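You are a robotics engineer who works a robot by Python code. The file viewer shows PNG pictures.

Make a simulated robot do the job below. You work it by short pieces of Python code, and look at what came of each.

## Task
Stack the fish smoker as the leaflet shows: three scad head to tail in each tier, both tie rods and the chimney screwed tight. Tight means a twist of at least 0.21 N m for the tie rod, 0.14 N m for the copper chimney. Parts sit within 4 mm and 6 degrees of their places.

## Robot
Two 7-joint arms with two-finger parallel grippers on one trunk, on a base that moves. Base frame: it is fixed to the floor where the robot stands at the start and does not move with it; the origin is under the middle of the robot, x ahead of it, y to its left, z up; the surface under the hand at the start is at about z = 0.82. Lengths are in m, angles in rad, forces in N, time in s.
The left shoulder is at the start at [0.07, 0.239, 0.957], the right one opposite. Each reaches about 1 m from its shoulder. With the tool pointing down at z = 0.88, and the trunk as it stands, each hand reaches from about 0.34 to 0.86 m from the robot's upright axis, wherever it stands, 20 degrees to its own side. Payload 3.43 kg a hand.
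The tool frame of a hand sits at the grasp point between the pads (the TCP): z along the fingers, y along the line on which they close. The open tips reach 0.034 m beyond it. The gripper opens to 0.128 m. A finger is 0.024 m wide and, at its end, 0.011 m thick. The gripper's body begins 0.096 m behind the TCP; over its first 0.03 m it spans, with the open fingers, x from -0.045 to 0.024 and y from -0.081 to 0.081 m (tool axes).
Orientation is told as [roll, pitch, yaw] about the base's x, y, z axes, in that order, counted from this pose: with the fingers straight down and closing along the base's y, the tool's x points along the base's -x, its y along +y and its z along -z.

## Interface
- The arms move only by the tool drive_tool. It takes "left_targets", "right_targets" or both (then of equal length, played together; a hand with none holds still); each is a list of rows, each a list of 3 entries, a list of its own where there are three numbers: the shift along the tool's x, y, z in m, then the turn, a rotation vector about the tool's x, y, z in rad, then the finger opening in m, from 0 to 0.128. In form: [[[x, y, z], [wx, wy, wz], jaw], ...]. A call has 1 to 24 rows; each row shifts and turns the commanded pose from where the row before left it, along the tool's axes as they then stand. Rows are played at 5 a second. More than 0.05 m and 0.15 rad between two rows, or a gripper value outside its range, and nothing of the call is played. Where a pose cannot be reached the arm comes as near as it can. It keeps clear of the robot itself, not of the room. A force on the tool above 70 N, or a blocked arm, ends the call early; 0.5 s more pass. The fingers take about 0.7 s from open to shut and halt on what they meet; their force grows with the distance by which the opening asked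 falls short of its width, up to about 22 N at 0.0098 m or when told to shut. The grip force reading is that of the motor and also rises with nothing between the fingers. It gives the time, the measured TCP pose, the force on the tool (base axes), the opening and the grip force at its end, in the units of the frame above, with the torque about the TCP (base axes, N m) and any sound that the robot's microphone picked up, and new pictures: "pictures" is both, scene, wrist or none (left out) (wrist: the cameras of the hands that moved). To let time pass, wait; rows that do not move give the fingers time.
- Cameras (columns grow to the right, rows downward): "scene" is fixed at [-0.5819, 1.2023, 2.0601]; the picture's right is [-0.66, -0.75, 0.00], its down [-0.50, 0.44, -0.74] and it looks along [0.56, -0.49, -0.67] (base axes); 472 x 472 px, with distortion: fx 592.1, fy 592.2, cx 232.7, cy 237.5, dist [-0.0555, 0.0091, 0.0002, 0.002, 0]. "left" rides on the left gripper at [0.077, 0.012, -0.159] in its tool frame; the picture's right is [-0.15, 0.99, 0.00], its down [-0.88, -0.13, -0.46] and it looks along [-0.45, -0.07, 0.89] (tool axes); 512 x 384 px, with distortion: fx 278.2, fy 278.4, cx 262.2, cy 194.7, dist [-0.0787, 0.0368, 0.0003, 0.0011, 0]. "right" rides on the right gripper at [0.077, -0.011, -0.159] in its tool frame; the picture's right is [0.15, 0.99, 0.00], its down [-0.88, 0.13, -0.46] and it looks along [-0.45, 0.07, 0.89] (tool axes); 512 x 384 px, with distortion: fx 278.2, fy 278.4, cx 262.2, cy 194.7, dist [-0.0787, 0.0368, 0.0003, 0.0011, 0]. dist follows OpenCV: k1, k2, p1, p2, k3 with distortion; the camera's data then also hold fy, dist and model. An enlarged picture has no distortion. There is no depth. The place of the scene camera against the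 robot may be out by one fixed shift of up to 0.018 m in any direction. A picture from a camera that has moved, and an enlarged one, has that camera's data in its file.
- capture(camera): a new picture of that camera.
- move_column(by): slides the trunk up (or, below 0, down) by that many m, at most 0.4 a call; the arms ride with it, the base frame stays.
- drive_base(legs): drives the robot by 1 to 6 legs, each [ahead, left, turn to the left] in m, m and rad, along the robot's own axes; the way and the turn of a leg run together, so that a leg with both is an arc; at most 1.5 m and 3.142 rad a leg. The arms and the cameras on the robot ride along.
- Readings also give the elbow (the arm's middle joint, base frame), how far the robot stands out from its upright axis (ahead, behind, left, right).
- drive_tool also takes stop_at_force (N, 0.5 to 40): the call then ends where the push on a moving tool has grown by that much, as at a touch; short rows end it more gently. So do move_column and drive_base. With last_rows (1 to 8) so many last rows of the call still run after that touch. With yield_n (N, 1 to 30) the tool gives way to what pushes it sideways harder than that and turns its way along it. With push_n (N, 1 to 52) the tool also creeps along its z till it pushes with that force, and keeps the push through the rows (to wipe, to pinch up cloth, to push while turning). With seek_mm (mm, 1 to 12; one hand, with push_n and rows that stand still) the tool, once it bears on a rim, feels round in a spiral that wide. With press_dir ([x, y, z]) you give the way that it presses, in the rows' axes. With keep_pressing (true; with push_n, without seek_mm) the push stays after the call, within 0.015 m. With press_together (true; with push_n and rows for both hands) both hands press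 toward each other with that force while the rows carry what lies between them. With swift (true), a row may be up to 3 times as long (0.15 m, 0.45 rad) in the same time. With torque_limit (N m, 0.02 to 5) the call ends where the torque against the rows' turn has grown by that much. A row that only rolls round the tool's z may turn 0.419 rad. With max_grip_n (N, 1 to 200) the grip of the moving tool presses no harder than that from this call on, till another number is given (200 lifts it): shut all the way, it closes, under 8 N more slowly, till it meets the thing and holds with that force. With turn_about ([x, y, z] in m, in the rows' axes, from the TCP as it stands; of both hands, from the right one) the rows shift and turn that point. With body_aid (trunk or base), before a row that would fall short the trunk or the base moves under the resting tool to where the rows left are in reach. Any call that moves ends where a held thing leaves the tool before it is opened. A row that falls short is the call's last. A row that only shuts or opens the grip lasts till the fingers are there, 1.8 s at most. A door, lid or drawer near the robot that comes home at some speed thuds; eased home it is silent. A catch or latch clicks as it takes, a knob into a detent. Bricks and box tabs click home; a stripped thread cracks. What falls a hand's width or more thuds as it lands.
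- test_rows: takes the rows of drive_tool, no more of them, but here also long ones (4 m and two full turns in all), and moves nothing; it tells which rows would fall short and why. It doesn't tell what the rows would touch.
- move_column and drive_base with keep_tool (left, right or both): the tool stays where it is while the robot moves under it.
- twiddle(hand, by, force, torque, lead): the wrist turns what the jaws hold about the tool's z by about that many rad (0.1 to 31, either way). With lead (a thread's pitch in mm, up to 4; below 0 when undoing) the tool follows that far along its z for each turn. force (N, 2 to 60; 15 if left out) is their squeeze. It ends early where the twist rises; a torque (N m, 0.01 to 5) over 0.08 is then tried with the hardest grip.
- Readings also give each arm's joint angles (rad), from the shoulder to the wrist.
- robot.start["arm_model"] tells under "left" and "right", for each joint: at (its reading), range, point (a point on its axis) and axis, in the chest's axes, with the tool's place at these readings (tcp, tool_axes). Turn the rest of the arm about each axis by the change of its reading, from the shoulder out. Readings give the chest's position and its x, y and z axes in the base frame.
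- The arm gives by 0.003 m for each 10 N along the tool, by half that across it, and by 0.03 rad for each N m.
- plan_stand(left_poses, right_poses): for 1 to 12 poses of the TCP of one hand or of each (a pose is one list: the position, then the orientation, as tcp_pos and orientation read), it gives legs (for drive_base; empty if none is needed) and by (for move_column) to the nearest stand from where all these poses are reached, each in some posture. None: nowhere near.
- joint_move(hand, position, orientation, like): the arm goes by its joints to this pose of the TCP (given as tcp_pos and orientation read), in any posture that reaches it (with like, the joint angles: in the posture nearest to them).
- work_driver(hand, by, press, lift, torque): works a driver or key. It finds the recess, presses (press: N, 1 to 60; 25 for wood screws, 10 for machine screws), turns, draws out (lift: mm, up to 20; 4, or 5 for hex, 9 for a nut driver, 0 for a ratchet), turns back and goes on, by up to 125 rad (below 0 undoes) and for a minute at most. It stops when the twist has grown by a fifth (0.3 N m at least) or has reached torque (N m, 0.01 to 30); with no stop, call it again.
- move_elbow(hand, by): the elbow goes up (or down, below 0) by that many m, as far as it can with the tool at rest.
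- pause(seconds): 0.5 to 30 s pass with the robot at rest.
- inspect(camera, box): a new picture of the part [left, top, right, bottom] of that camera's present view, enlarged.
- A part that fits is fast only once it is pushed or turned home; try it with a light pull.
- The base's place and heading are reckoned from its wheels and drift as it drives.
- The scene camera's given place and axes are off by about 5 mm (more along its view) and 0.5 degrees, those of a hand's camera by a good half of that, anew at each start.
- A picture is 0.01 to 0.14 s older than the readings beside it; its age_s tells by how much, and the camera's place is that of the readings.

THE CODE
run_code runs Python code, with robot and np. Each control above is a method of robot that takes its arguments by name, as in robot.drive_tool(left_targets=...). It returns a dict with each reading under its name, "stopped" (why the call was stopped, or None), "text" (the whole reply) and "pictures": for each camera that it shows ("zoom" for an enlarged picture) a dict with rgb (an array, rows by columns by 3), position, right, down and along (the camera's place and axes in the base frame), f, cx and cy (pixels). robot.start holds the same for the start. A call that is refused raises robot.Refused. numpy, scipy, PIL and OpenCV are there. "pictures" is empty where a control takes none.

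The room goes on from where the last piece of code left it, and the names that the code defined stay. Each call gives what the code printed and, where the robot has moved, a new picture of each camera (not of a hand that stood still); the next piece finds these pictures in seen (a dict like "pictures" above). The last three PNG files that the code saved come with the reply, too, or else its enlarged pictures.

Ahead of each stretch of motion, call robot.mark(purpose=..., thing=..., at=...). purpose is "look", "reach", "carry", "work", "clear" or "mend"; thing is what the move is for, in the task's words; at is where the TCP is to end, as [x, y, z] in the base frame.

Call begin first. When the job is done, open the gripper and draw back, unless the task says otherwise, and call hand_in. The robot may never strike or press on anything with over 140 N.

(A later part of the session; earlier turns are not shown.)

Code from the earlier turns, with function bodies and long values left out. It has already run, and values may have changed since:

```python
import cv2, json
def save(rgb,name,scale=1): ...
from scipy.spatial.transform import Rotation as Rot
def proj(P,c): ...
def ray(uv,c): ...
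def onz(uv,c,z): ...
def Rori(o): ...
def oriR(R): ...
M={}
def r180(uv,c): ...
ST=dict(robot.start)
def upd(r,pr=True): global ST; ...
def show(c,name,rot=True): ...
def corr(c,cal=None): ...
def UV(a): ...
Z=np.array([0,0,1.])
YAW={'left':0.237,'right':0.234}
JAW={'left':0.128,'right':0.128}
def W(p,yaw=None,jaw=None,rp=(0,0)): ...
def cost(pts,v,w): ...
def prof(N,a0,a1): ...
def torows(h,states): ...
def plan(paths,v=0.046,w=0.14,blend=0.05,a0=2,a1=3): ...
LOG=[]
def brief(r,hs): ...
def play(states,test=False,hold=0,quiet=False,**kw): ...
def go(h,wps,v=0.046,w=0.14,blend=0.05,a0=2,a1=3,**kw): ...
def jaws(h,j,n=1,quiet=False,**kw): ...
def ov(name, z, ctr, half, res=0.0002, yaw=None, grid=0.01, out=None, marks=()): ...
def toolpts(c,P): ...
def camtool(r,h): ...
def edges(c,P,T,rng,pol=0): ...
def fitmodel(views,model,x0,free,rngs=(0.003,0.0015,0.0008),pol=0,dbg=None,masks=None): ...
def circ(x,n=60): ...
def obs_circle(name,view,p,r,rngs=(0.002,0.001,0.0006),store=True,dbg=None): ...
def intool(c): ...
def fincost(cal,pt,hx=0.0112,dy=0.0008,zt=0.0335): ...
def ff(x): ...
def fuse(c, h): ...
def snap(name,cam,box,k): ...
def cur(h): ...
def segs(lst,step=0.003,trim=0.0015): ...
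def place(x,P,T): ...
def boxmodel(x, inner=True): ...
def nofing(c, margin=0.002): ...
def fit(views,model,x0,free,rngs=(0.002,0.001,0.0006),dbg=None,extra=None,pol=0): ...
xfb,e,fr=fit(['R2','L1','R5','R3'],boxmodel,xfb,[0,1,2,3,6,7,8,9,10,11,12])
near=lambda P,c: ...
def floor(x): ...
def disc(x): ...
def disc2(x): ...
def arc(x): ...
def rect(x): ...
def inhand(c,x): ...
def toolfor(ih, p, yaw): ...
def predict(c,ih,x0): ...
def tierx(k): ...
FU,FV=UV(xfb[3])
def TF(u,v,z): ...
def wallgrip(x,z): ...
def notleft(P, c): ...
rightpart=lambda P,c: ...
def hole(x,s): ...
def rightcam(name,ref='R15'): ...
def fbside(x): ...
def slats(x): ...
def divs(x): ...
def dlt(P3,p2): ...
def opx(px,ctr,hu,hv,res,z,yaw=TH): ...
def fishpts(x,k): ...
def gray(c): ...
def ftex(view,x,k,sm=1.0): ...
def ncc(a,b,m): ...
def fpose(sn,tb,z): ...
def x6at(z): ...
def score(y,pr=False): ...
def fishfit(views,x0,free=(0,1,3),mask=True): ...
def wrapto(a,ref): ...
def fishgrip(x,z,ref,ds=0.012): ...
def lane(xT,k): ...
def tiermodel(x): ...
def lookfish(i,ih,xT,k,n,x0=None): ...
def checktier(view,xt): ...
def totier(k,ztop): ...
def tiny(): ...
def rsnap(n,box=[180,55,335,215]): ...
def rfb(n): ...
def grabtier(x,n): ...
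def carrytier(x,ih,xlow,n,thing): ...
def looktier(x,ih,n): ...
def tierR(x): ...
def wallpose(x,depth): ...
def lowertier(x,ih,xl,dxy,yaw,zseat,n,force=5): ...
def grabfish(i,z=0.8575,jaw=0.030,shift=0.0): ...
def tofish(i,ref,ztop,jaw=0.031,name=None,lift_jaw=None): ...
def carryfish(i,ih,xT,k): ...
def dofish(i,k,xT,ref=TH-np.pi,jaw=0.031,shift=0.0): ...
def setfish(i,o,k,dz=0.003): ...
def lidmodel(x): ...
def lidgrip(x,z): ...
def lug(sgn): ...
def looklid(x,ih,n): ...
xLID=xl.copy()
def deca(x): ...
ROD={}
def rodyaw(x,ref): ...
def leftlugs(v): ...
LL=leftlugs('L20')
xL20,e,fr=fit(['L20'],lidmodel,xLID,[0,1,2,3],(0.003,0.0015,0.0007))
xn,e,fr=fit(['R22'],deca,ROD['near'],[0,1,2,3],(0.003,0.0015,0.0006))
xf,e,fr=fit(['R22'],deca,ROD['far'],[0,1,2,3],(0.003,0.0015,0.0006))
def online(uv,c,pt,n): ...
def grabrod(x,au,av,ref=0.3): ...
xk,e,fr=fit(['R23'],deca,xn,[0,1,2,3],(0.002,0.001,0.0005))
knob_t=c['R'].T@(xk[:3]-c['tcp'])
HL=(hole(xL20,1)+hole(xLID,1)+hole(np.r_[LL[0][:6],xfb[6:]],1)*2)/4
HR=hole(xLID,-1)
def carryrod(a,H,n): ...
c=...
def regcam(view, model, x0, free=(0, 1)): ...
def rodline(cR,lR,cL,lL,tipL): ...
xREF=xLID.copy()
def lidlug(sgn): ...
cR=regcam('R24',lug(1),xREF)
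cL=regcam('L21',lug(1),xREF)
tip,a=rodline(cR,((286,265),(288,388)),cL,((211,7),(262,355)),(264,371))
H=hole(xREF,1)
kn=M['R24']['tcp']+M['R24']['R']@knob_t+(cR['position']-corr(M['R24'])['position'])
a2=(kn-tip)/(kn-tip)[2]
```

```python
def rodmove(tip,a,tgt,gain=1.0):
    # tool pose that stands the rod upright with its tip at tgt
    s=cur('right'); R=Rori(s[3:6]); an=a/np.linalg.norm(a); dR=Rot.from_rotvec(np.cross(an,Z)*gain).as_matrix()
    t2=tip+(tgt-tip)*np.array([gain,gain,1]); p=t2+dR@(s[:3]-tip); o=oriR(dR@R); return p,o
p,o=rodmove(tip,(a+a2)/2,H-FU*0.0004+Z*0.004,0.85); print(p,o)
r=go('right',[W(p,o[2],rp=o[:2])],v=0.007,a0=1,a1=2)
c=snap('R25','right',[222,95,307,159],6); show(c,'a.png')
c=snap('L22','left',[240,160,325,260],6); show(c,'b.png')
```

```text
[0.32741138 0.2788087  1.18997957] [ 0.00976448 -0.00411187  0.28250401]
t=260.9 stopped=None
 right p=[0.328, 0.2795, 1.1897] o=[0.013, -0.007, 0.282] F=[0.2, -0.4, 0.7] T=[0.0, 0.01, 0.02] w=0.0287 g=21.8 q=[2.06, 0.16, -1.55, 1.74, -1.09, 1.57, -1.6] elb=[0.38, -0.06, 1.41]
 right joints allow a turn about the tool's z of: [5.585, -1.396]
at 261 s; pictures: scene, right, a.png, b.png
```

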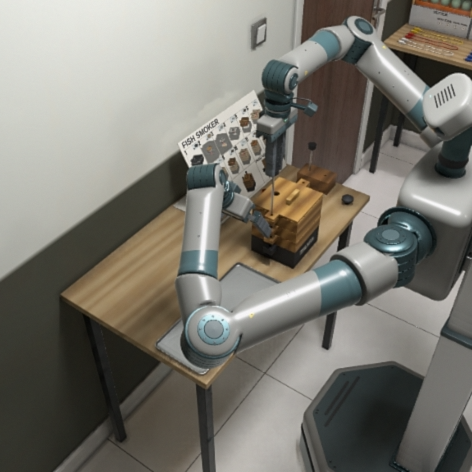

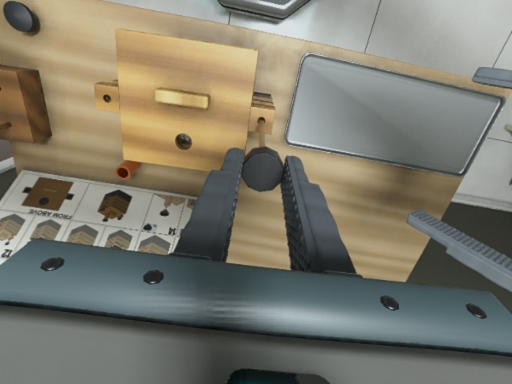

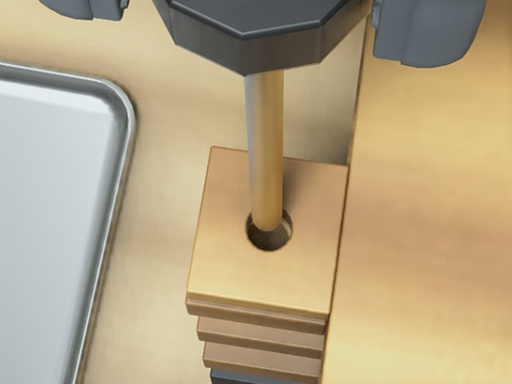

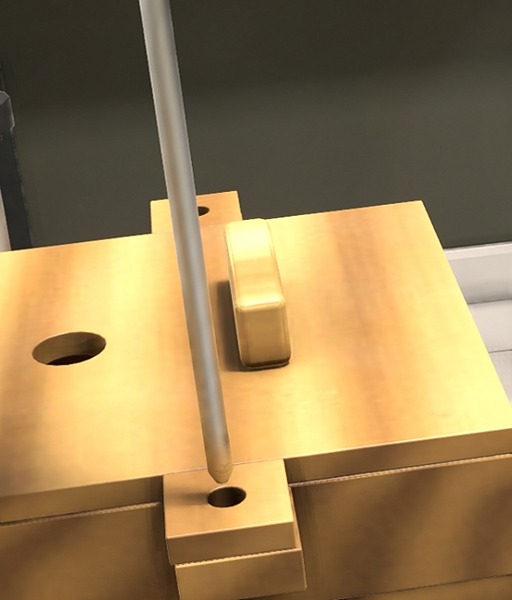

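```python
cR=regcam('R25',lug(1),xREF); cL=regcam('L22',lug(1),xREF)
tip,a=rodline(cR,((264,76),(266.5,220)),cL,((154,2),(218,462)),(221,484))
kn=M['R25']['tcp']+M['R25']['R']@knob_t+(cR['position']-corr(M['R25'])['position']); a2=(kn-tip)/(kn-tip)[2]
print('tip-hole',(tip-H)@FU,(tip-H)@FV,(tip-H)[2],'lean',a@FU,a@FV,a2@FU,a2@FV)
if np.linalg.norm((tip-H)[:2])<0.002:
    p,o=rodmove(tip,(a+a2)/2,H-FU*0.0003+Z*0.001,0.7); print(p,o)
    r=go('right',[W(p,o[2],rp=o[:2]),W(p-Z*0.113,o[2],rp=o[:2])],v=0.005,blend=0.001,a0=1,a1=1,stop_at_force=4)
c=snap('L23','left',[235,95,335,230],4); show(c,'b.png')
```

```text
reg R25 [-0.5 -0.6  0. ] 0.27 0.83
reg L22 [ 0.3 -0.   0. ] 0.27 1.0
tip-hole 0.0007460465376187312 0.00048542131528269653 0.004099348585600904 lean -0.003438658888783034 -0.0021136094646071876 -0.0015326037172940826 -0.002428330657579456
[0.32714113 0.27895829 1.18605011] [ 0.01189438 -0.00508791  0.28208388]
t=266.1 stopped=None
 right p=[0.3287, 0.2779, 1.0741] o=[0.013, -0.007, 0.282] F=[-0.2, -0.3, -0.3] T=[0.03, 0.02, 0.02] w=0.0287 g=22.3 q=[1.92, 0.16, -1.67, 1.87, -1.26, 1.42, -1.52] elb=[0.4, -0.06, 1.35]
 right joints allow a turn about the tool's z of: [5.411, -1.396]
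at 266 s; pictures: scene, right, b.png
```

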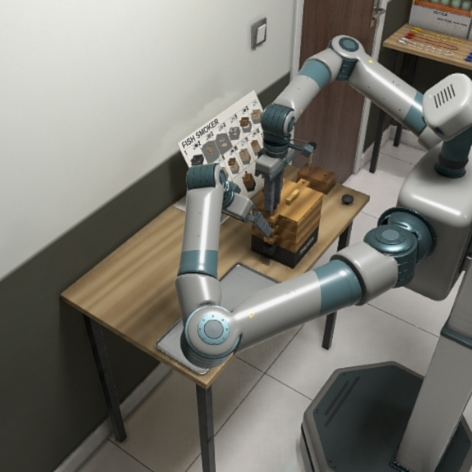

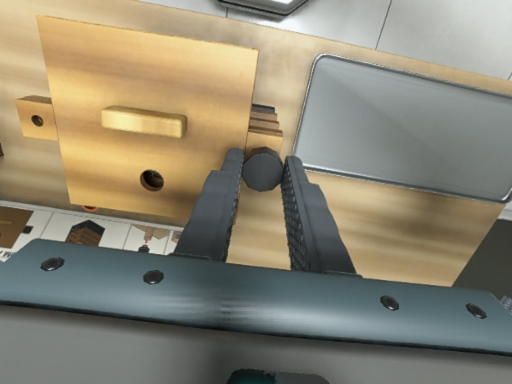

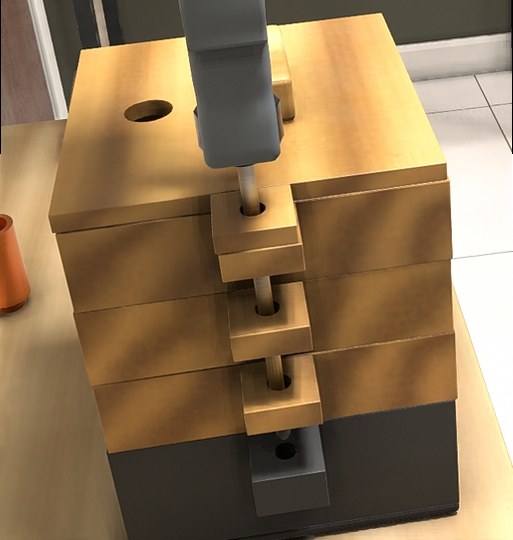

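```python
robot.mark(purpose='carry',thing='tie rod',at=[H[0],H[1],1.055])
s=cur('right')
r=go('right',[W([s[0]-0.0003,s[1]+0.0003,1.045],s[5],rp=(0.011,-0.006))],v=0.003,a0=1,a1=1,stop_at_force=4)
c=snap('L24','left',[235,95,335,230],5); show(c,'b.png')
```

```text
t=268.4 stopped=stopped in row 9 (right hand): the force on the tool changed by as much as was asked; the commanded pose now lies on the row's line, as far along as the tool got
 right p=[0.328, 0.278, 1.0566] o=[0.013, -0.007, 0.282] F=[0.9, 1.3, -1.1] T=[-0.03, 0.04, -0.01] w=0.0287 g=22.1 q=[1.89, 0.16, -1.69, 1.88, -1.3, 1.4, -1.5] elb=[0.41, -0.05, 1.34]
 right joints allow a turn about the tool's z of: [5.236, -1.396] | stopped in row 9 (right hand): the force on the tool changed by as much as was asked; the commanded pose now lies on the row's line, as far along as the tool got
at 268 s; pictures: scene, right, b.png
```

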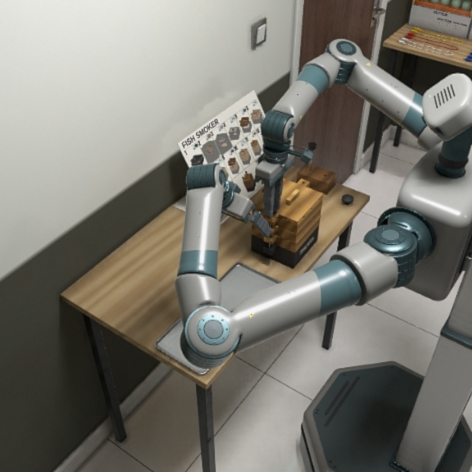

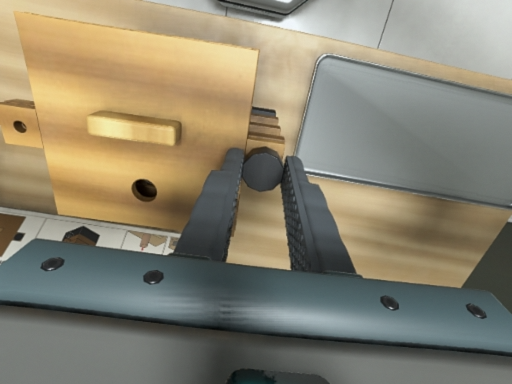

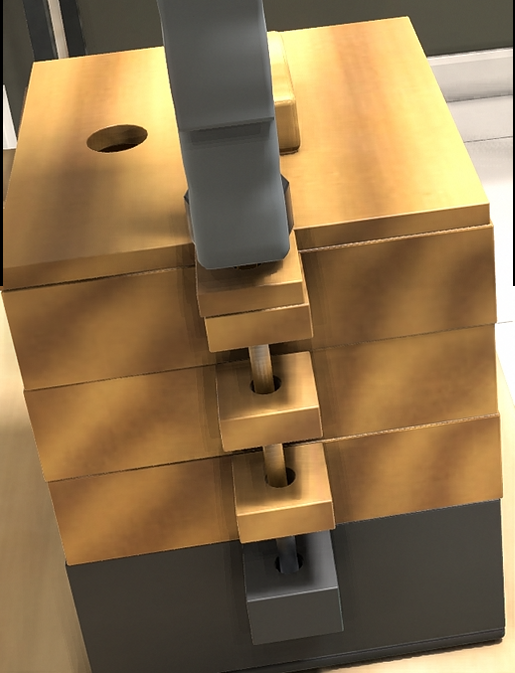

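```python
robot.mark(purpose='work',thing='tie rod',at=[H[0],H[1],1.049])
s=cur('right'); R=Rori(s[3:6]); kc=s[:3]+R@np.array([0,0,0.028]); p=kc+Z*0.028
rows=torows('right',[np.r_[p,0,0,s[5],0.0]])+[[[0,0,0],[0,0,0],0.0]]+[[[0,0,0],[0,0,w],0.0] for w in [0.2]+[0.4]*10+[0.2]]
z0=s[2]
r=robot.drive_tool(right_targets=rows,push_n=4,torque_limit=0.15); upd(r,False); LOG.append({k:v for k,v in r.items() if k!='pictures'}); brief(r,['right'])
c=snap('L25','left',[235,130,335,230],5); show(c,'b.png')
```

```text
t=274.6 stopped=stopped in row 14 (right hand): the torque grew by the amount asked; the commanded pose is now the measured one
 right p=[0.3286, 0.278, 1.0552] o=[0.006, -0.003, 2.563] F=[-2.7, 1.1, 0.5] T=[0.03, -0.03, -0.01] w=0.0287 g=21.7 q=[2.28, 0.0, -2.14, 1.87, -0.9, 0.95, 2.23] elb=[0.33, -0.01, 1.47]
 right joints allow a turn about the tool's z of: [1.222, -5.411] | stopped in row 14 (right hand): the torque grew by the amount asked; the commanded pose is now the measured one
at 275 s; pictures: scene, right, b.png
```

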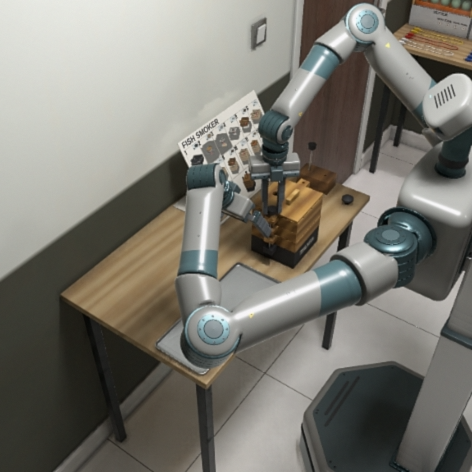

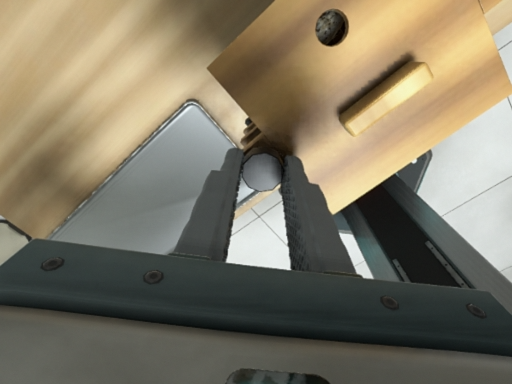

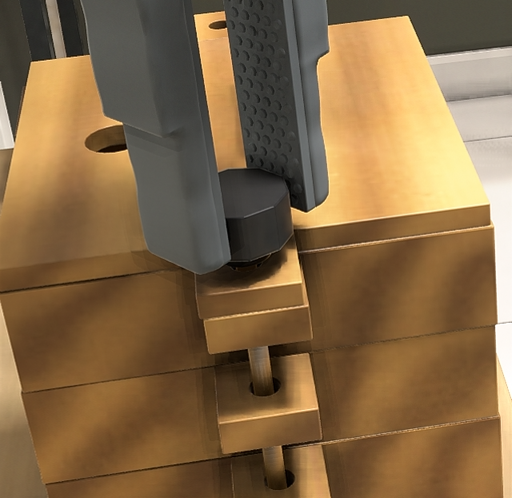

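```python
YAW['right']=2.563-2*np.pi
def knobz(n,Hh,z0,dbg=None,box=None):
    c0=corr(M['L20']); uv=proj(Hh+Z*0.012,dict(c0,f=278.2,cx=262.2,cy=194.7,dist=[-0.0787,0.0368,0.0003,0.0011,0]))[0]
    c=snap(n,'left',[uv[0]-42,uv[1]-32,uv[0]+43,uv[1]+32],6); return c
c=knobz('L26',H,1.034); save(np.ascontiguousarray(np.rot90(c['rgb'],2)),'a.png',2)
cL=regcam('L26',lug(1),xREF)
for z in np.arange(1.010,1.037,0.002): print(round(z,3),np.round(r180(proj(np.r_[(H+FV*0.0146)[:2],z],cL)[0],cL))*2,np.round(r180(proj(np.r_[(H+FV*0.006)[:2],z],cL)[0],cL))*2)
```

```text
reg L26 [ 0.  -1.4  0. ] 0.44 0.64
1.01 [538. 530.] [534. 492.]
1.012 [536. 516.] [532. 478.]
1.014 [534. 502.] [530. 462.]
1.016 [532. 488.] [528. 448.]
1.018 [530. 472.] [526. 434.]
1.02 [526. 458.] [522. 420.]
1.022 [524. 444.] [520. 406.]
1.024 [522. 428.] [518. 390.]
1.026 [520. 414.] [516. 376.]
1.028 [518. 398.] [514. 362.]
1.03 [516. 384.] [512. 346.]
1.032 [514. 368.] [510. 332.]
1.034 [512. 354.] [508. 316.]
1.036 [510. 338.] [506. 302.]
at 275 s; pictures: a.png
```

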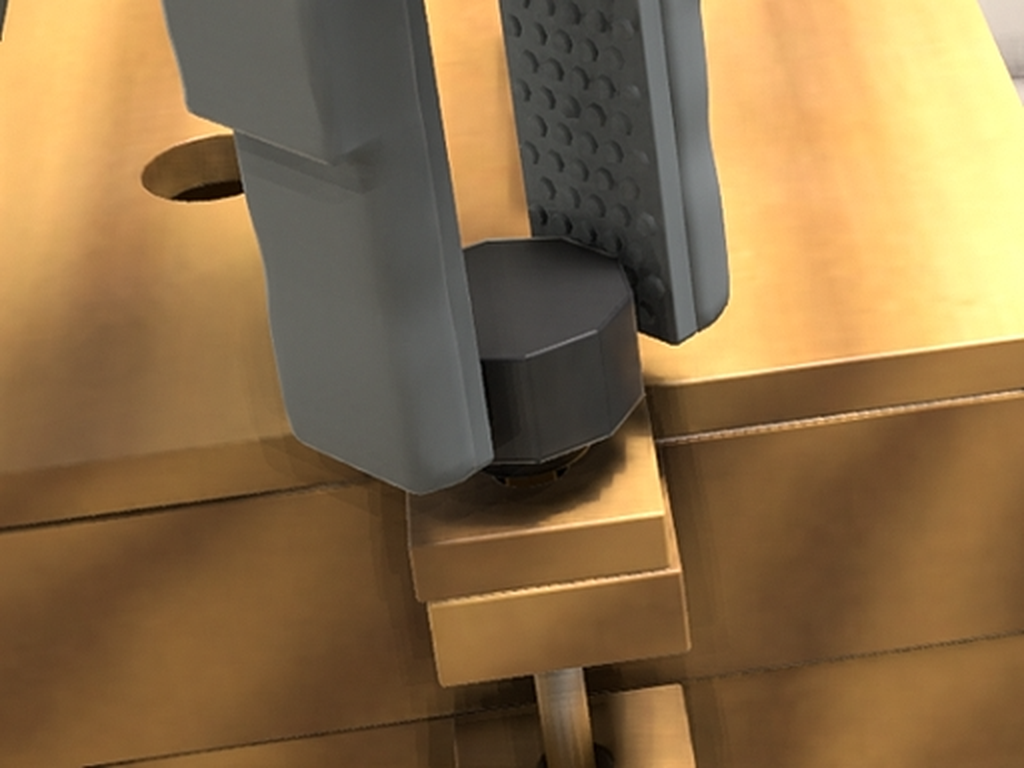

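```python
def twid(by,torque,lead,force=15):
    r=robot.twiddle(hand='right',by=by,force=force,torque=torque,lead=lead); upd(r,False); LOG.append({k:v for k,v in r.items() if k!='pictures'}); brief(r,['right'])
    JAW['right']=r['right_width']; YAW['right']=wrapto(r['right_orientation'][2],0.28-(r['right_joint angles'][6]+1.55)); print('yaw',YAW['right']); return r
r=twid(12.5,0.28,1.5)
c=knobz('L27',H,1.034); save(np.ascontiguousarray(np.rot90(c['rgb'],2)),'a.png',2)
```

```text
t=320.3 stopped=None
 right p=[0.329, 0.278, 1.0524] o=[0.006, -0.012, 2.643] F=[-0.4, 0.4, -0.6] T=[-0.02, -0.02, -0.02] w=0.0449 g=0.0 q=[2.07, 0.1, -1.91, 1.87, -1.13, 1.18, 2.32] elb=[0.38, -0.04, 1.4]
 fingers rolled: 12.497 | strokes: 5
yaw -3.6401853071795864
at 320 s; pictures: scene, right, a.png
```

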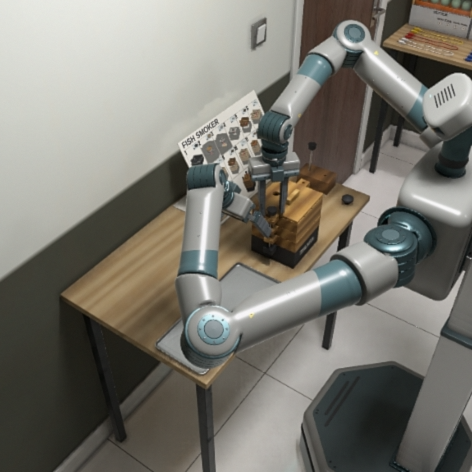

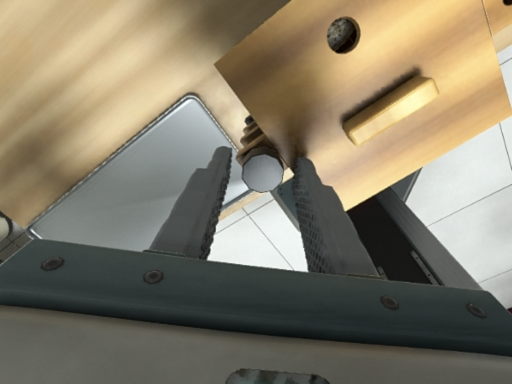

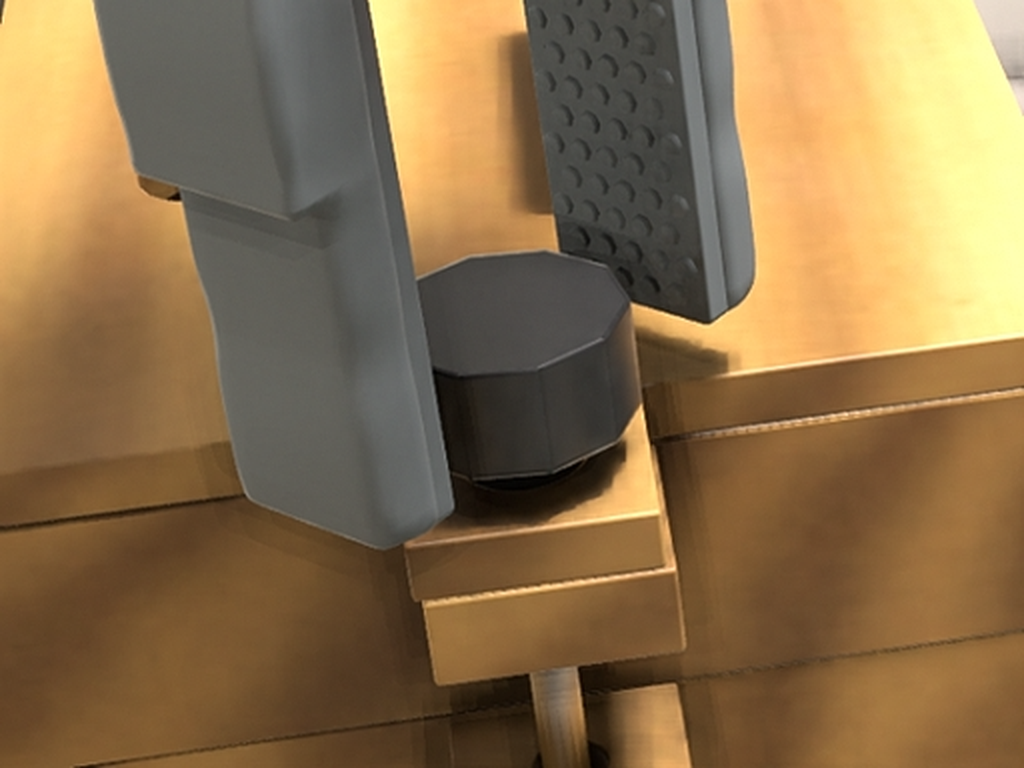

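```python
r=twid(25,0.28,1.0)
c=knobz('L28',H,1.034); save(np.ascontiguousarray(np.rot90(c['rgb'],2)),'a.png',2)
```

```text
t=374.6 stopped=the twist at the wrist rose to the torque asked for
 right p=[0.3289, 0.2798, 1.0522] o=[-0.003, -0.014, -2.254] F=[-0.2, -0.2, -0.2] T=[0.02, -0.01, 0.0] w=0.0445 g=0.1 q=[2.0, 0.12, -1.83, 1.86, -1.19, 1.27, 0.97] elb=[0.39, -0.04, 1.38]
 fingers rolled: 11.048 | strokes: 6 | stopped: the twist at the wrist rose to the torque asked for
yaw -2.254
at 375 s; pictures: scene, right, a.png
```

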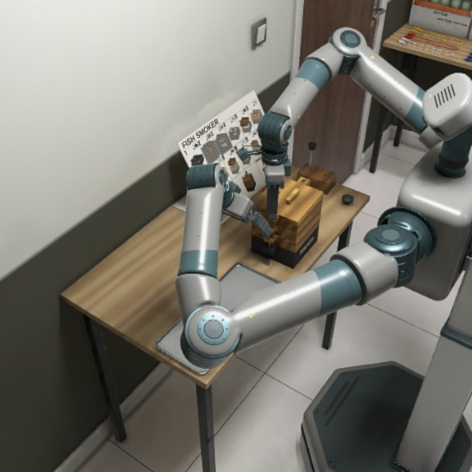

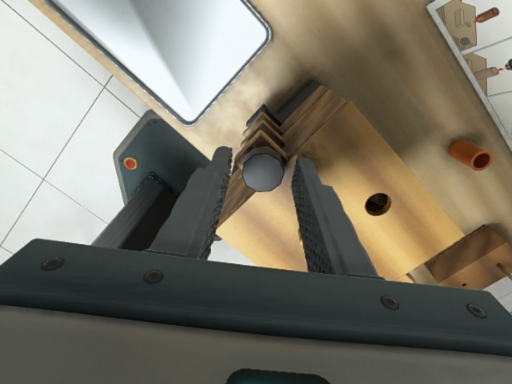

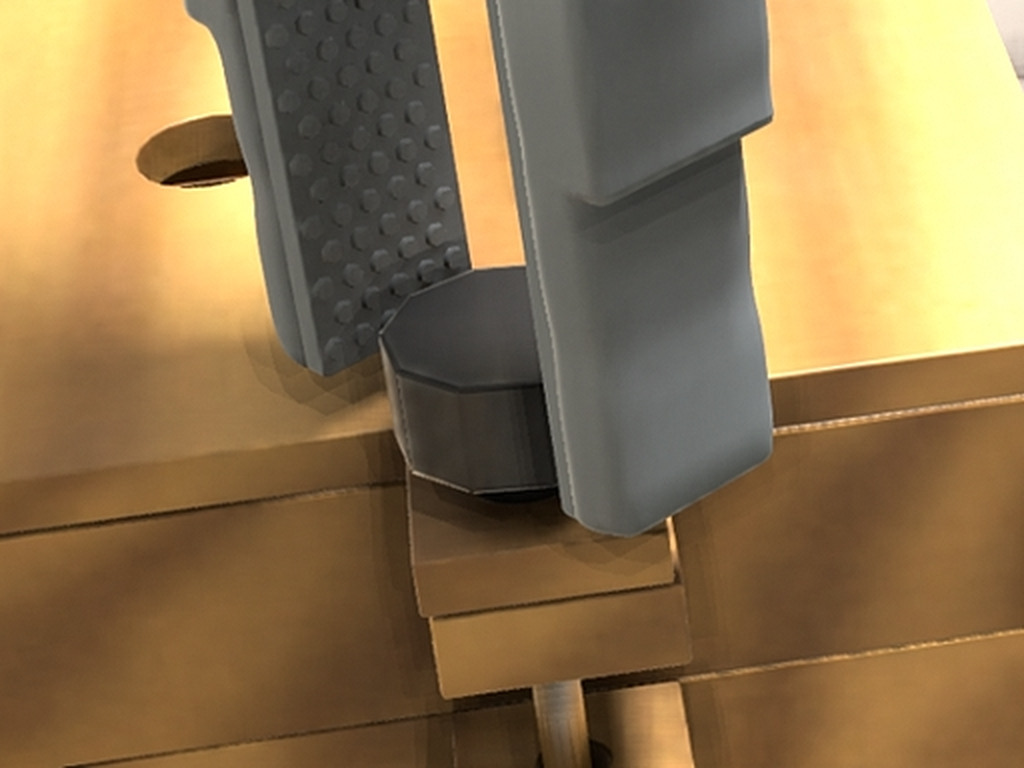

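```python
c=snap('L29','left',[220,85,345,235],5); show(c,'a.png')
c=snap('S5','scene',[245,170,335,275],6); show(c,'b.png')
c=snap('R26','right',[190,60,480,290],3); show(c,'c.png')
```

```text
at 375 s; pictures: a.png, b.png, c.png
```

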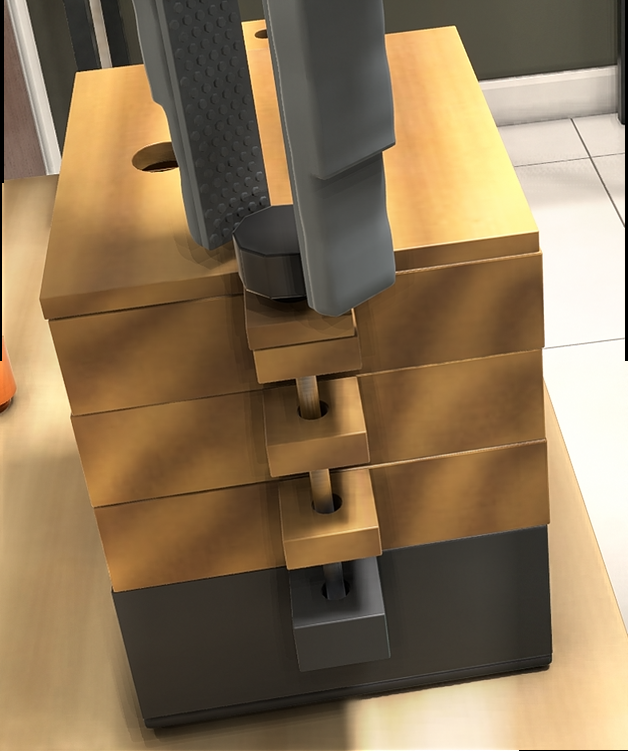

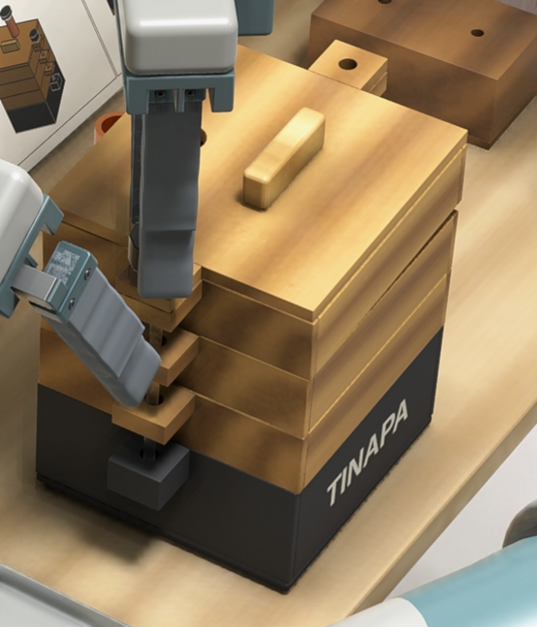

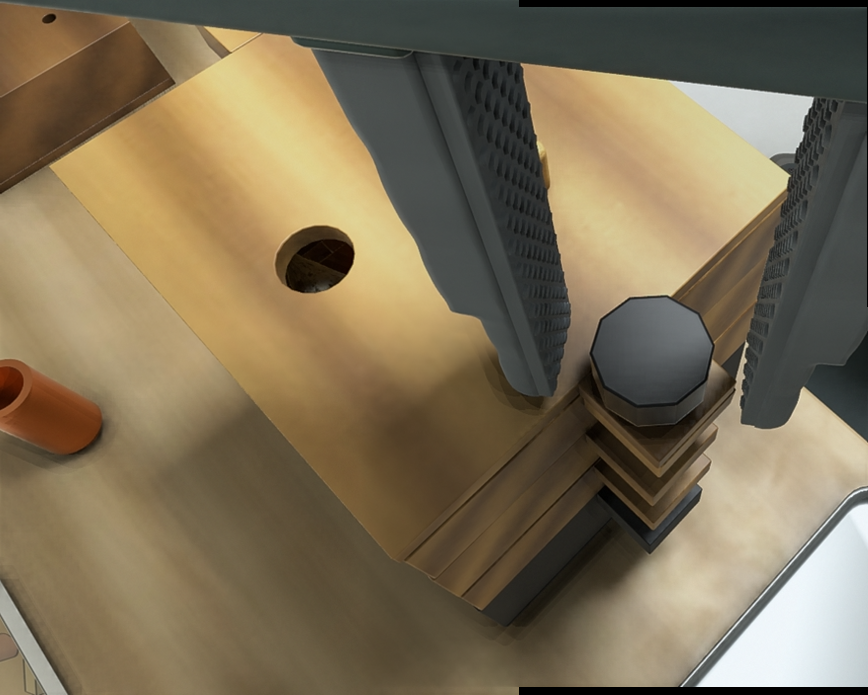

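```python
def lidtilt(v,x0):
    best=None
    for t in (0,-0.015,-0.03,-0.045,-0.06):
        x=x0.copy(); x[4]=t; x[2]+=-t*0.0773; x[:3]+=-FV*t*0.045
        def vis(P,c):
            s=cur('right'); R=Rori(s[3:6]); w=ST['right_width']/2; uv=proj(P,c); ok=np.ones(len(P),bool)
            pl=cv2.convexHull(proj(s[:3]+np.array([[a,b,z] for a in(-.016,.016) for b in(-w-.02,w+.02) for z in(-.1,.04)])@R.T,c).astype(np.float32))
            return np.array([cv2.pointPolygonTest(pl,(float(a),float(b)),False)<0 for a,b in uv])
        x,e,fr=fit([v],rect,x,[0,1,2,3,4,5],(0.0015,0.001,0.0006),extra=vis)
        if best is None or e/fr**3<best[1]/best[2]**3: best=(x,e,fr)
    print(v,best[0][:6].round(4),round(best[1],2),round(best[2],2)); return best[0]
for v in ['L20','L29','S5']: lidtilt(v,xREF)
c=M['R26']; xk,e,fr=fit(['R26'],deca,np.r_[H[0],H[1]+0.001,1.029,ST['right_orientation'][2]+np.pi/2,0,0,0.0142],[0,1,2,3],(0.002,0.001,0.0005)); print('knob',xk[:4],e,fr,'in tool',c['R'].T@(xk[:3]-c['tcp']),'flat error',(xk[3]-np.pi/2-cur('right')[5]+np.pi/10)%(np.pi/5)-np.pi/10)
```

```text
L20 [ 3.521e-01  1.905e-01  1.010e+00  2.723e-01 -5.500e-03 -6.000e-04] 0.01 1.0
L29 [ 0.3517  0.1921  1.0139  0.2731 -0.0533 -0.0022] 0.02 1.0
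S5 [ 0.3511  0.192   1.0129  0.27   -0.0523 -0.0022] 0.02 0.97
knob [ 0.32780923  0.27805487  1.02804777 -0.77661055] 0.3390086581029038 0.82 in tool [-0.00042712 -0.00014862  0.02350411] flat error -0.09469372373367113
at 375 s; pictures: none, as the robot has not moved
```

```python
def roll(total,jaw,step=0.38,dz=0.0,**kw):
    n=max(1,int(np.ceil(abs(total)/step))+1); w=np.ones(n); 
    if n>2: w[0]=w[-1]=0.5
    w=w/w.sum()*total
    rows=[[[0,0,0],[0,0,float(a)],jaw] for a in w]
    r=robot.drive_tool(right_targets=rows,**kw); upd(r,False); LOG.append({k:v for k,v in r.items() if k!='pictures'}); JAW['right']=jaw
    YAW['right']=wrapto(r['right_orientation'][2],0.28-(r['right_joint angles'][6]+1.55)); brief(r,['right']); return r
robot.mark(purpose='mend',thing='tie rod',at=[H[0],H[1],1.052])
r=roll(1.98,0.042)
r=jaws('right',0.0,max_grip_n=200)
r=roll(-3.2,0.0)
c=snap('L30','left',[220,130,345,235],5); x=lidtilt('L30',xREF); show(c,'a.png')
```

```text
t=376.6 stopped=None
 right p=[0.3287, 0.2791, 1.0519] o=[0.011, 0.0, 2.052] F=[-0.7, 0.3, -0.6] T=[-0.01, 0.03, 0.01] w=0.0417 g=0.0 q=[2.25, 0.02, -2.12, 1.87, -0.93, 0.97, 2.77] elb=[0.33, -0.02, 1.47]
 right joints allow a turn about the tool's z of: [0.698, -5.934]
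t=377.3 stopped=None
 right p=[0.3283, 0.2791, 1.0522] o=[0.011, 0.002, 2.052] F=[1.1, 0.7, 0.4] T=[0.03, 0.01, -0.05] w=0.0286 g=21.8 q=[2.25, 0.02, -2.12, 1.87, -0.93, 0.97, 2.77] elb=[0.33, -0.02, 1.47]
 right joints allow a turn about the tool's z of: [0.698, -5.934]
t=379.9 stopped=None
 right p=[0.3284, 0.2807, 1.0515] o=[-0.009, 0.005, -1.03] F=[-1.4, 2.5, 1.4] T=[0.02, 0.05, -0.03] w=0.0286 g=22.1 q=[1.88, 0.15, -1.69, 1.87, -1.29, 1.41, -0.2] elb=[0.41, -0.05, 1.33]
 right joints allow a turn about the tool's z of: [4.014, -2.793]
L30 [ 0.3527  0.1904  1.0113  0.2722 -0.0152 -0.0027] 0.01 0.98
at 380 s; pictures: scene, right, a.png
```

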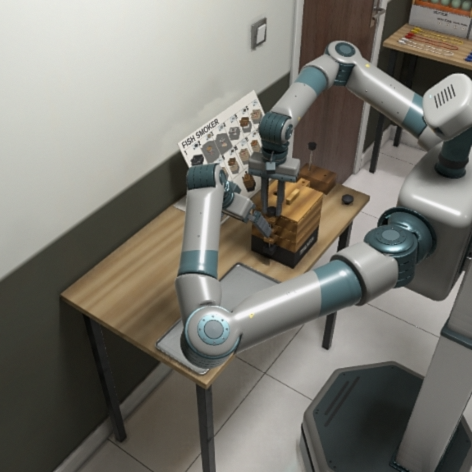

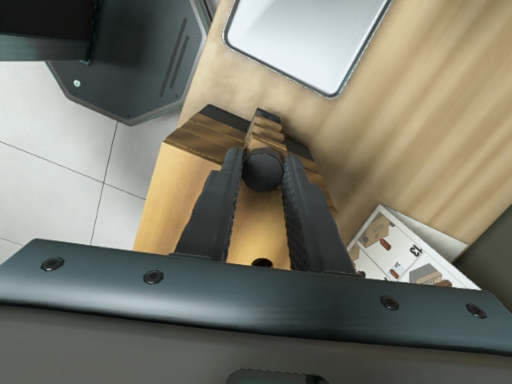

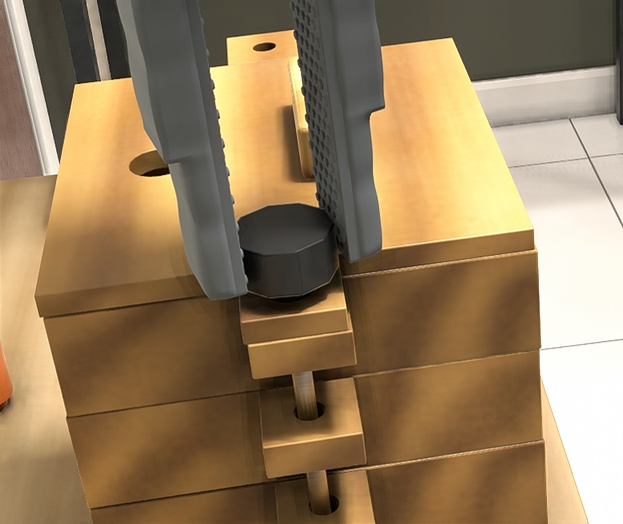

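```python
r=roll(-1.25,0.0)
robot.mark(purpose='clear',thing='tie rod',at=[H[0],H[1],1.09])
r=jaws('right',0.044,quiet=True)
c=snap('L31','left',[220,85,345,235],5); x=lidtilt('L31',xREF); show(c,'a.png'); LL=leftlugs('L31')
c=snap('S6','scene',[245,170,335,275],6); show(c,'b.png')
```

```text
t=381.4 stopped=None
 right p=[0.3285, 0.2806, 1.0516] o=[-0.002, 0.013, 0.219] F=[-1.4, 3.8, 2.5] T=[0.02, 0.03, -0.07] w=0.0286 g=21.9 q=[1.79, 0.16, -1.59, 1.87, -1.35, 1.52, -1.42] elb=[0.42, -0.05, 1.3]
 right joints allow a turn about the tool's z of: [5.236, -1.571]
L31 [ 0.3528  0.19    1.0106  0.2721 -0.006  -0.002 ] 0.01 1.0
L31 0 [0.3529 0.1899] u 0.0 v 0.0 0.18 0.9
L31 1 [0.3517 0.1899] u -1.2 v 0.3 0.27 0.87
L31 2 [0.3522 0.1894] u -0.7 v -0.3 0.41 0.82
L31 3 [0.3513 0.192 ] u -0.9 v 2.4 0.24 0.95
at 383 s; pictures: scene, right, a.png, b.png
```

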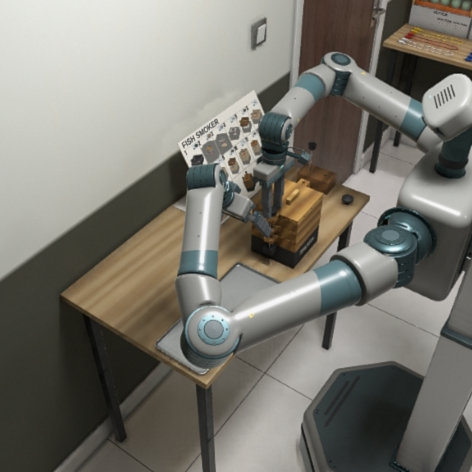

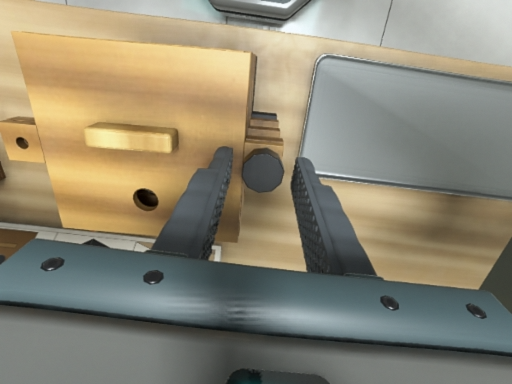

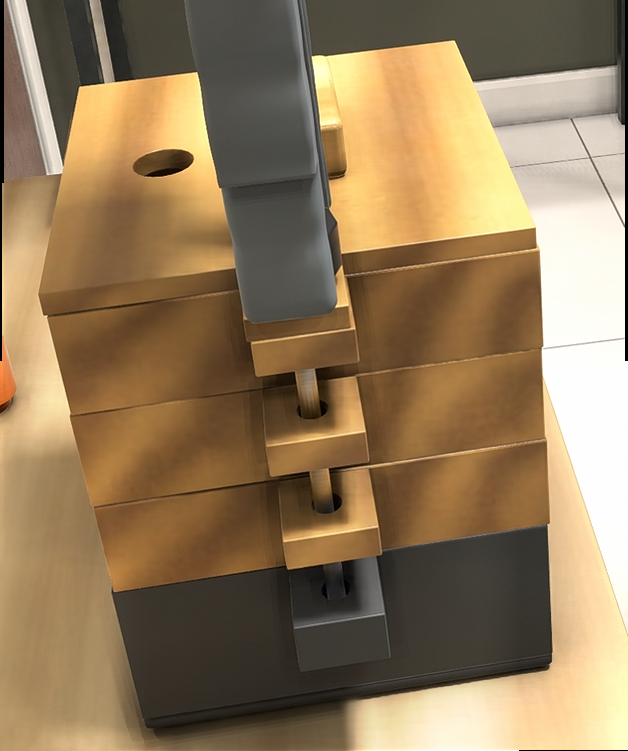

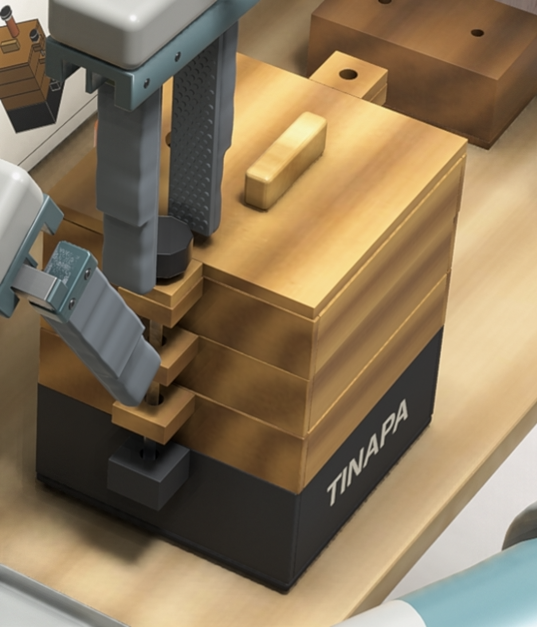

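```python
s=cur('right'); k=xf; y=rodyaw(k,0.3)
robot.mark(purpose='reach',thing='tie rod',at=[k[0],k[1],1.002])
r=go('right',[W([s[0],s[1],1.10],s[5],0.044),W([k[0],k[1],1.10],y),W([k[0],k[1],1.028],y)],blend=[0.025,0.05],a1=4)
c=snap('R27','right',[215,100,320,200],5); show(c,'a.png')
xf2,e,fr=fit(['R27'],deca,xf,[0,1,2,3],(0.003,0.0015,0.0006)); print(xf2.round(4),e,fr)
c=snap('L32','left',[290,200,375,264],6); show(c,'b.png')
```

```text
t=387.4 stopped=None
 right p=[0.5356, -0.1091, 1.029] o=[0.001, -0.003, 0.291] F=[-0.1, -0.8, 0.1] T=[0.0, 0.0, 0.02] w=0.0435 g=0.1 q=[1.7, 0.99, -1.58, 1.8, -1.48, 1.65, -2.39] elb=[0.34, -0.39, 1.24]
 right joints allow a turn about the tool's z of: [5.411, -0.524]
[ 0.5361 -0.1083  0.9793 -0.0283  0.      0.      0.0144] 0.3244638202699448 0.8
at 387 s; pictures: scene, right, a.png, b.png
```

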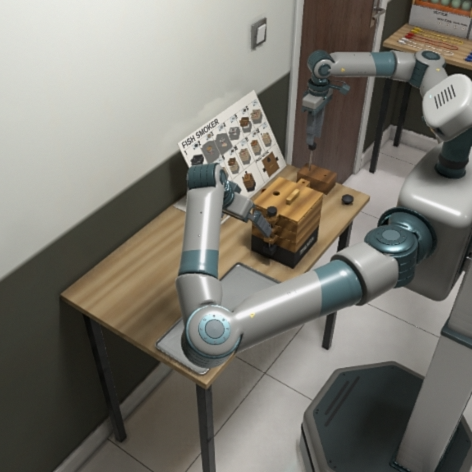

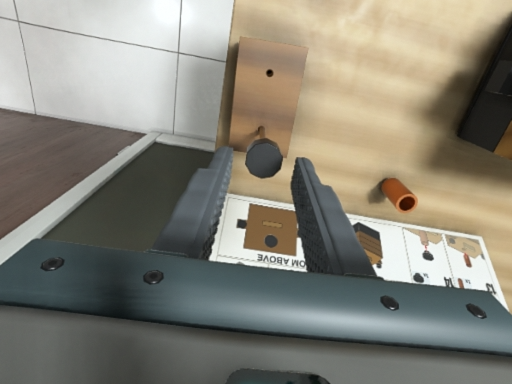

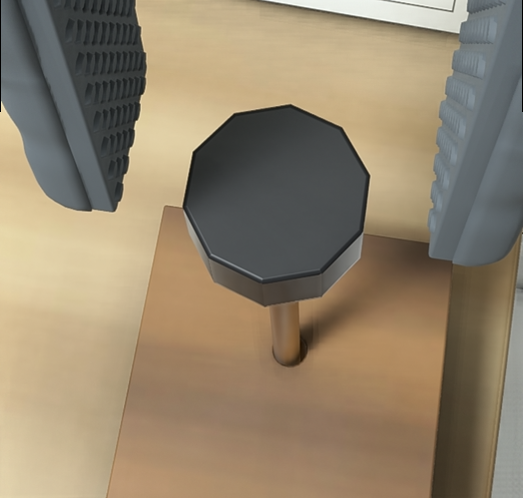

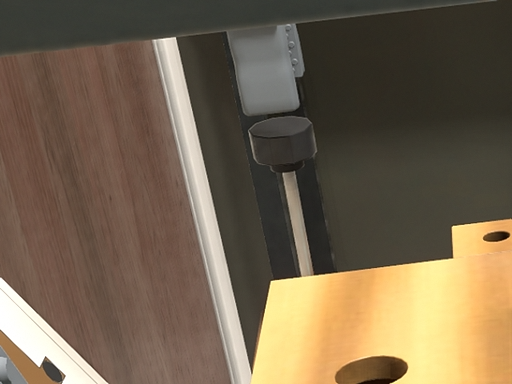

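```python
cR=corr(M['R27']); cL=corr(M['L32'])
ph=onz(r180((286,354),cR),cR,0.872); d=(xf2[:3]-ph)/(xf2[2]-ph[2]); A,B=[online(r180(q,cL),cL,xf2[:3],FV) for q in ((288,172),(306,274))]; print('lean',d@FU,d@FV,((A-B)@FU)/(A-B)[2])
au=float(np.clip((d@FU+((A-B)@FU)/(A-B)[2])/2,-0.035,0)); av=float(np.clip(d@FV,0,0.03))
a=grabrod(xf2,au,av)
c=snap('R28','right',[215,100,320,200],5)
xk,e,fr=fit(['R28'],deca,xf2,[0,1,2,3],(0.002,0.001,0.0005)); knob_t=c['R'].T@(xk[:3]-c['tcp']); print(knob_t,e,fr)
xREF[:2]=[0.3524,0.1903]; HR=hole(xREF,-1)
if 0.025<ST['right_width']<0.031:
    s=cur('right'); tg=np.array([HR[0],HR[1],1.198])-Rori([0,0,s[5]])@np.array([knob_t[0],knob_t[1],0])
    robot.mark(purpose='carry',thing='tie rod',at=[tg[0],tg[1],1.056])
    m=s[:3]+(tg-s[:3])*0.4
    st=plan({'right':[W(s[:3]+a*0.13,s[5],0.0,rp=s[3:5]),W([m[0],m[1],1.218]),W([tg[0],tg[1],1.218]),W(tg)]},v=0.034,blend=[0.05,0.04,0.018],a0=4,a1=4)
    r=play(st)
    c=snap('R29','right',[222,95,307,159],6); show(c,'a.png')
    c=snap('L33','left',[250,190,335,254],6); show(c,'b.png')
    c=snap('S7','scene',[265,125,343,203],6); show(c,'c.png')
```

```text
lean -0.009714951651333124 0.017631961290363974 -0.02136423241400682
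t=389.6 stopped=None
 right p=[0.5358, -0.108, 1.0004] o=[-0.02, -0.014, 0.282] F=[0.0, -0.6, -0.6] T=[0.02, 0.0, 0.01] w=0.0284 g=22.1 q=[1.67, 0.99, -1.62, 1.82, -1.54, 1.6, -2.36] elb=[0.34, -0.38, 1.23]
 right joints allow a turn about the tool's z of: [5.236, -0.524]
[-0.00097922 -0.0001281   0.02402141] 0.22877727074958526 0.7941176470588235
t=393.9 stopped=None
 right p=[0.3769, 0.1016, 1.1999] o=[-0.003, -0.002, 0.282] F=[-0.3, 0.6, -0.4] T=[0.02, 0.01, -0.01] w=0.0284 g=22.2 q=[2.1, 0.57, -1.58, 1.97, -1.06, 1.65, -1.78] elb=[0.37, -0.24, 1.4]
 right joints allow a turn about the tool's z of: [5.411, -1.396]
at 394 s; pictures: scene, right, a.png, b.png, c.png
```

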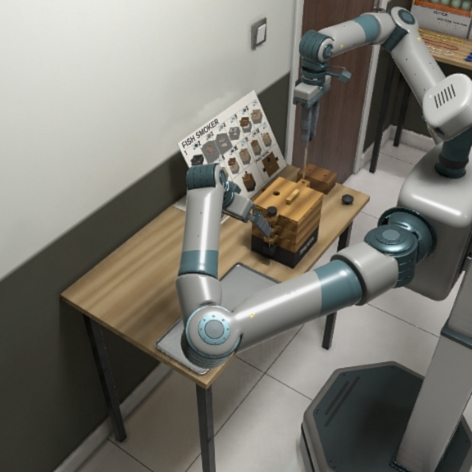

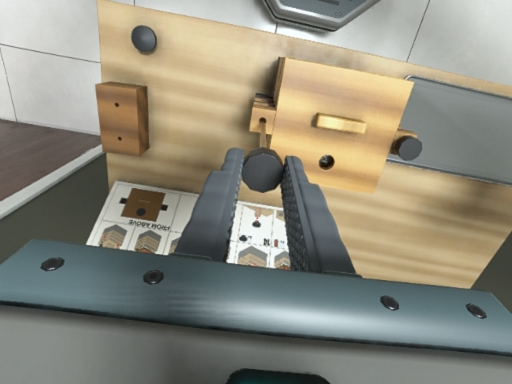

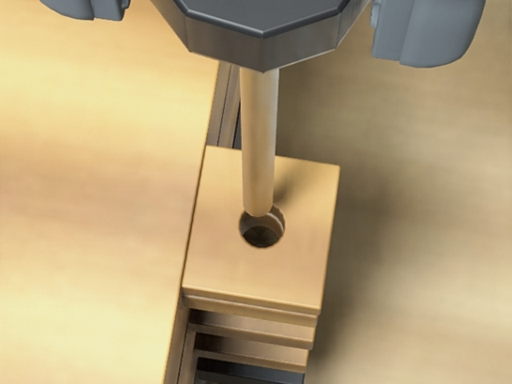

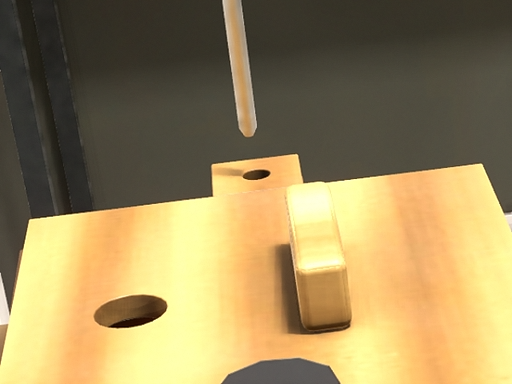

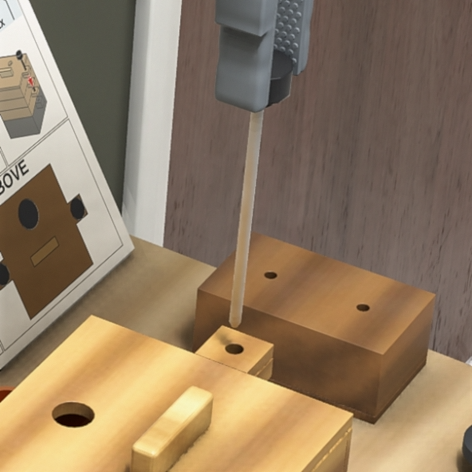

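```python
cR=regcam('R29',lug(-1),xREF); cL=regcam('L33',lug(-1),xREF)
tip,a=rodline(cR,((259,72),(258,203)),cL,((231,2),(246.5,125)),(248,137))
kn=M['R29']['tcp']+M['R29']['R']@knob_t+(cR['position']-corr(M['R29'])['position']); a2=(kn-tip)/(kn-tip)[2]
print('tip-hole',(tip-HR)@FU,(tip-HR)@FV,(tip-HR)[2],'lean',a@FU,a@FV,a2@FU,a2@FV,np.linalg.norm(kn-tip))
for k in range(3):
    x,e,fr=fit(['R29'],lambda x:place(x,*segs([((-0.0149,-0.1066,0),(-0.0149,-0.080,0),12)])),np.r_[xREF[:2],0.8906+0.0371*k,0.27,0,0],[0],(0.002,0.001)); print(k,(x[:3]-xREF[:3])@FU)
tiny()
if np.linalg.norm((tip-HR)[:2])<0.0025:
    p,o=rodmove(tip,(a+a2)/2,HR+Z*0.003,0.75); print(p,o)
    r=go('right',[W(p,o[2],rp=o[:2]),W(p-Z*0.108,o[2],rp=o[:2])],v=0.0052,blend=0.002,a0=1,a1=1,stop_at_force=4)
    if not r['stopped']:
        s=cur('right'); r=go('right',[W([s[0],s[1],1.048],o[2],rp=o[:2])],v=0.004,a0=1,a1=1,stop_at_force=4)
c=snap('R30','right',[215,85,320,200],5); show(c,'a.png')
```

```text
reg R29 [ 0.  -0.9  0. ] 0.15 0.91
reg L33 [ 0.4 -2.6  0. ] 0.25 1.0
tip-hole 0.0009704621789078191 0.000981090121520862 0.013931607033913052 lean -0.012930959991125446 0.00018787767934249809 -0.003922814548643877 0.00022760756117373772 0.15173816952182295
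0 -4.5683192795069856e-05
1 0.0001536076436006779
2 0.00033119210395333255
[0.37674949 0.10082921 1.18856486] [-0.00126955  0.00485856  0.2831312 ]
t=399.3 stopped=None
 right p=[0.3779, 0.1001, 1.0802] o=[-0.003, -0.002, 0.282] F=[0.1, -0.4, -0.8] T=[-0.04, -0.02, -0.01] w=0.0284 g=22.6 q=[1.94, 0.59, -1.7, 2.12, -1.27, 1.49, -1.7] elb=[0.39, -0.24, 1.33]
 right joints allow a turn about the tool's z of: [5.236, -1.396]
t=401.5 stopped=stopped in row 9 (right hand): the force on the tool changed by as much as was asked; the commanded pose now lies on the row's line, as far along as the tool got
 right p=[0.377, 0.1011, 1.0556] o=[-0.001, 0.008, 0.283] F=[1.5, 1.3, -0.1] T=[0.08, -0.08, 0.0] w=0.0284 g=21.4 q=[1.9, 0.59, -1.71, 2.12, -1.31, 1.47, -1.69] elb=[0.4, -0.24, 1.32]
 right joints allow a turn about the tool's z of: [5.061, -1.222] | stopped in row 9 (right hand): the force on the tool changed by as much as was asked; the commanded pose now lies on the row's line, as far along as the tool got
at 402 s; pictures: scene, right, z.png, a.png
```

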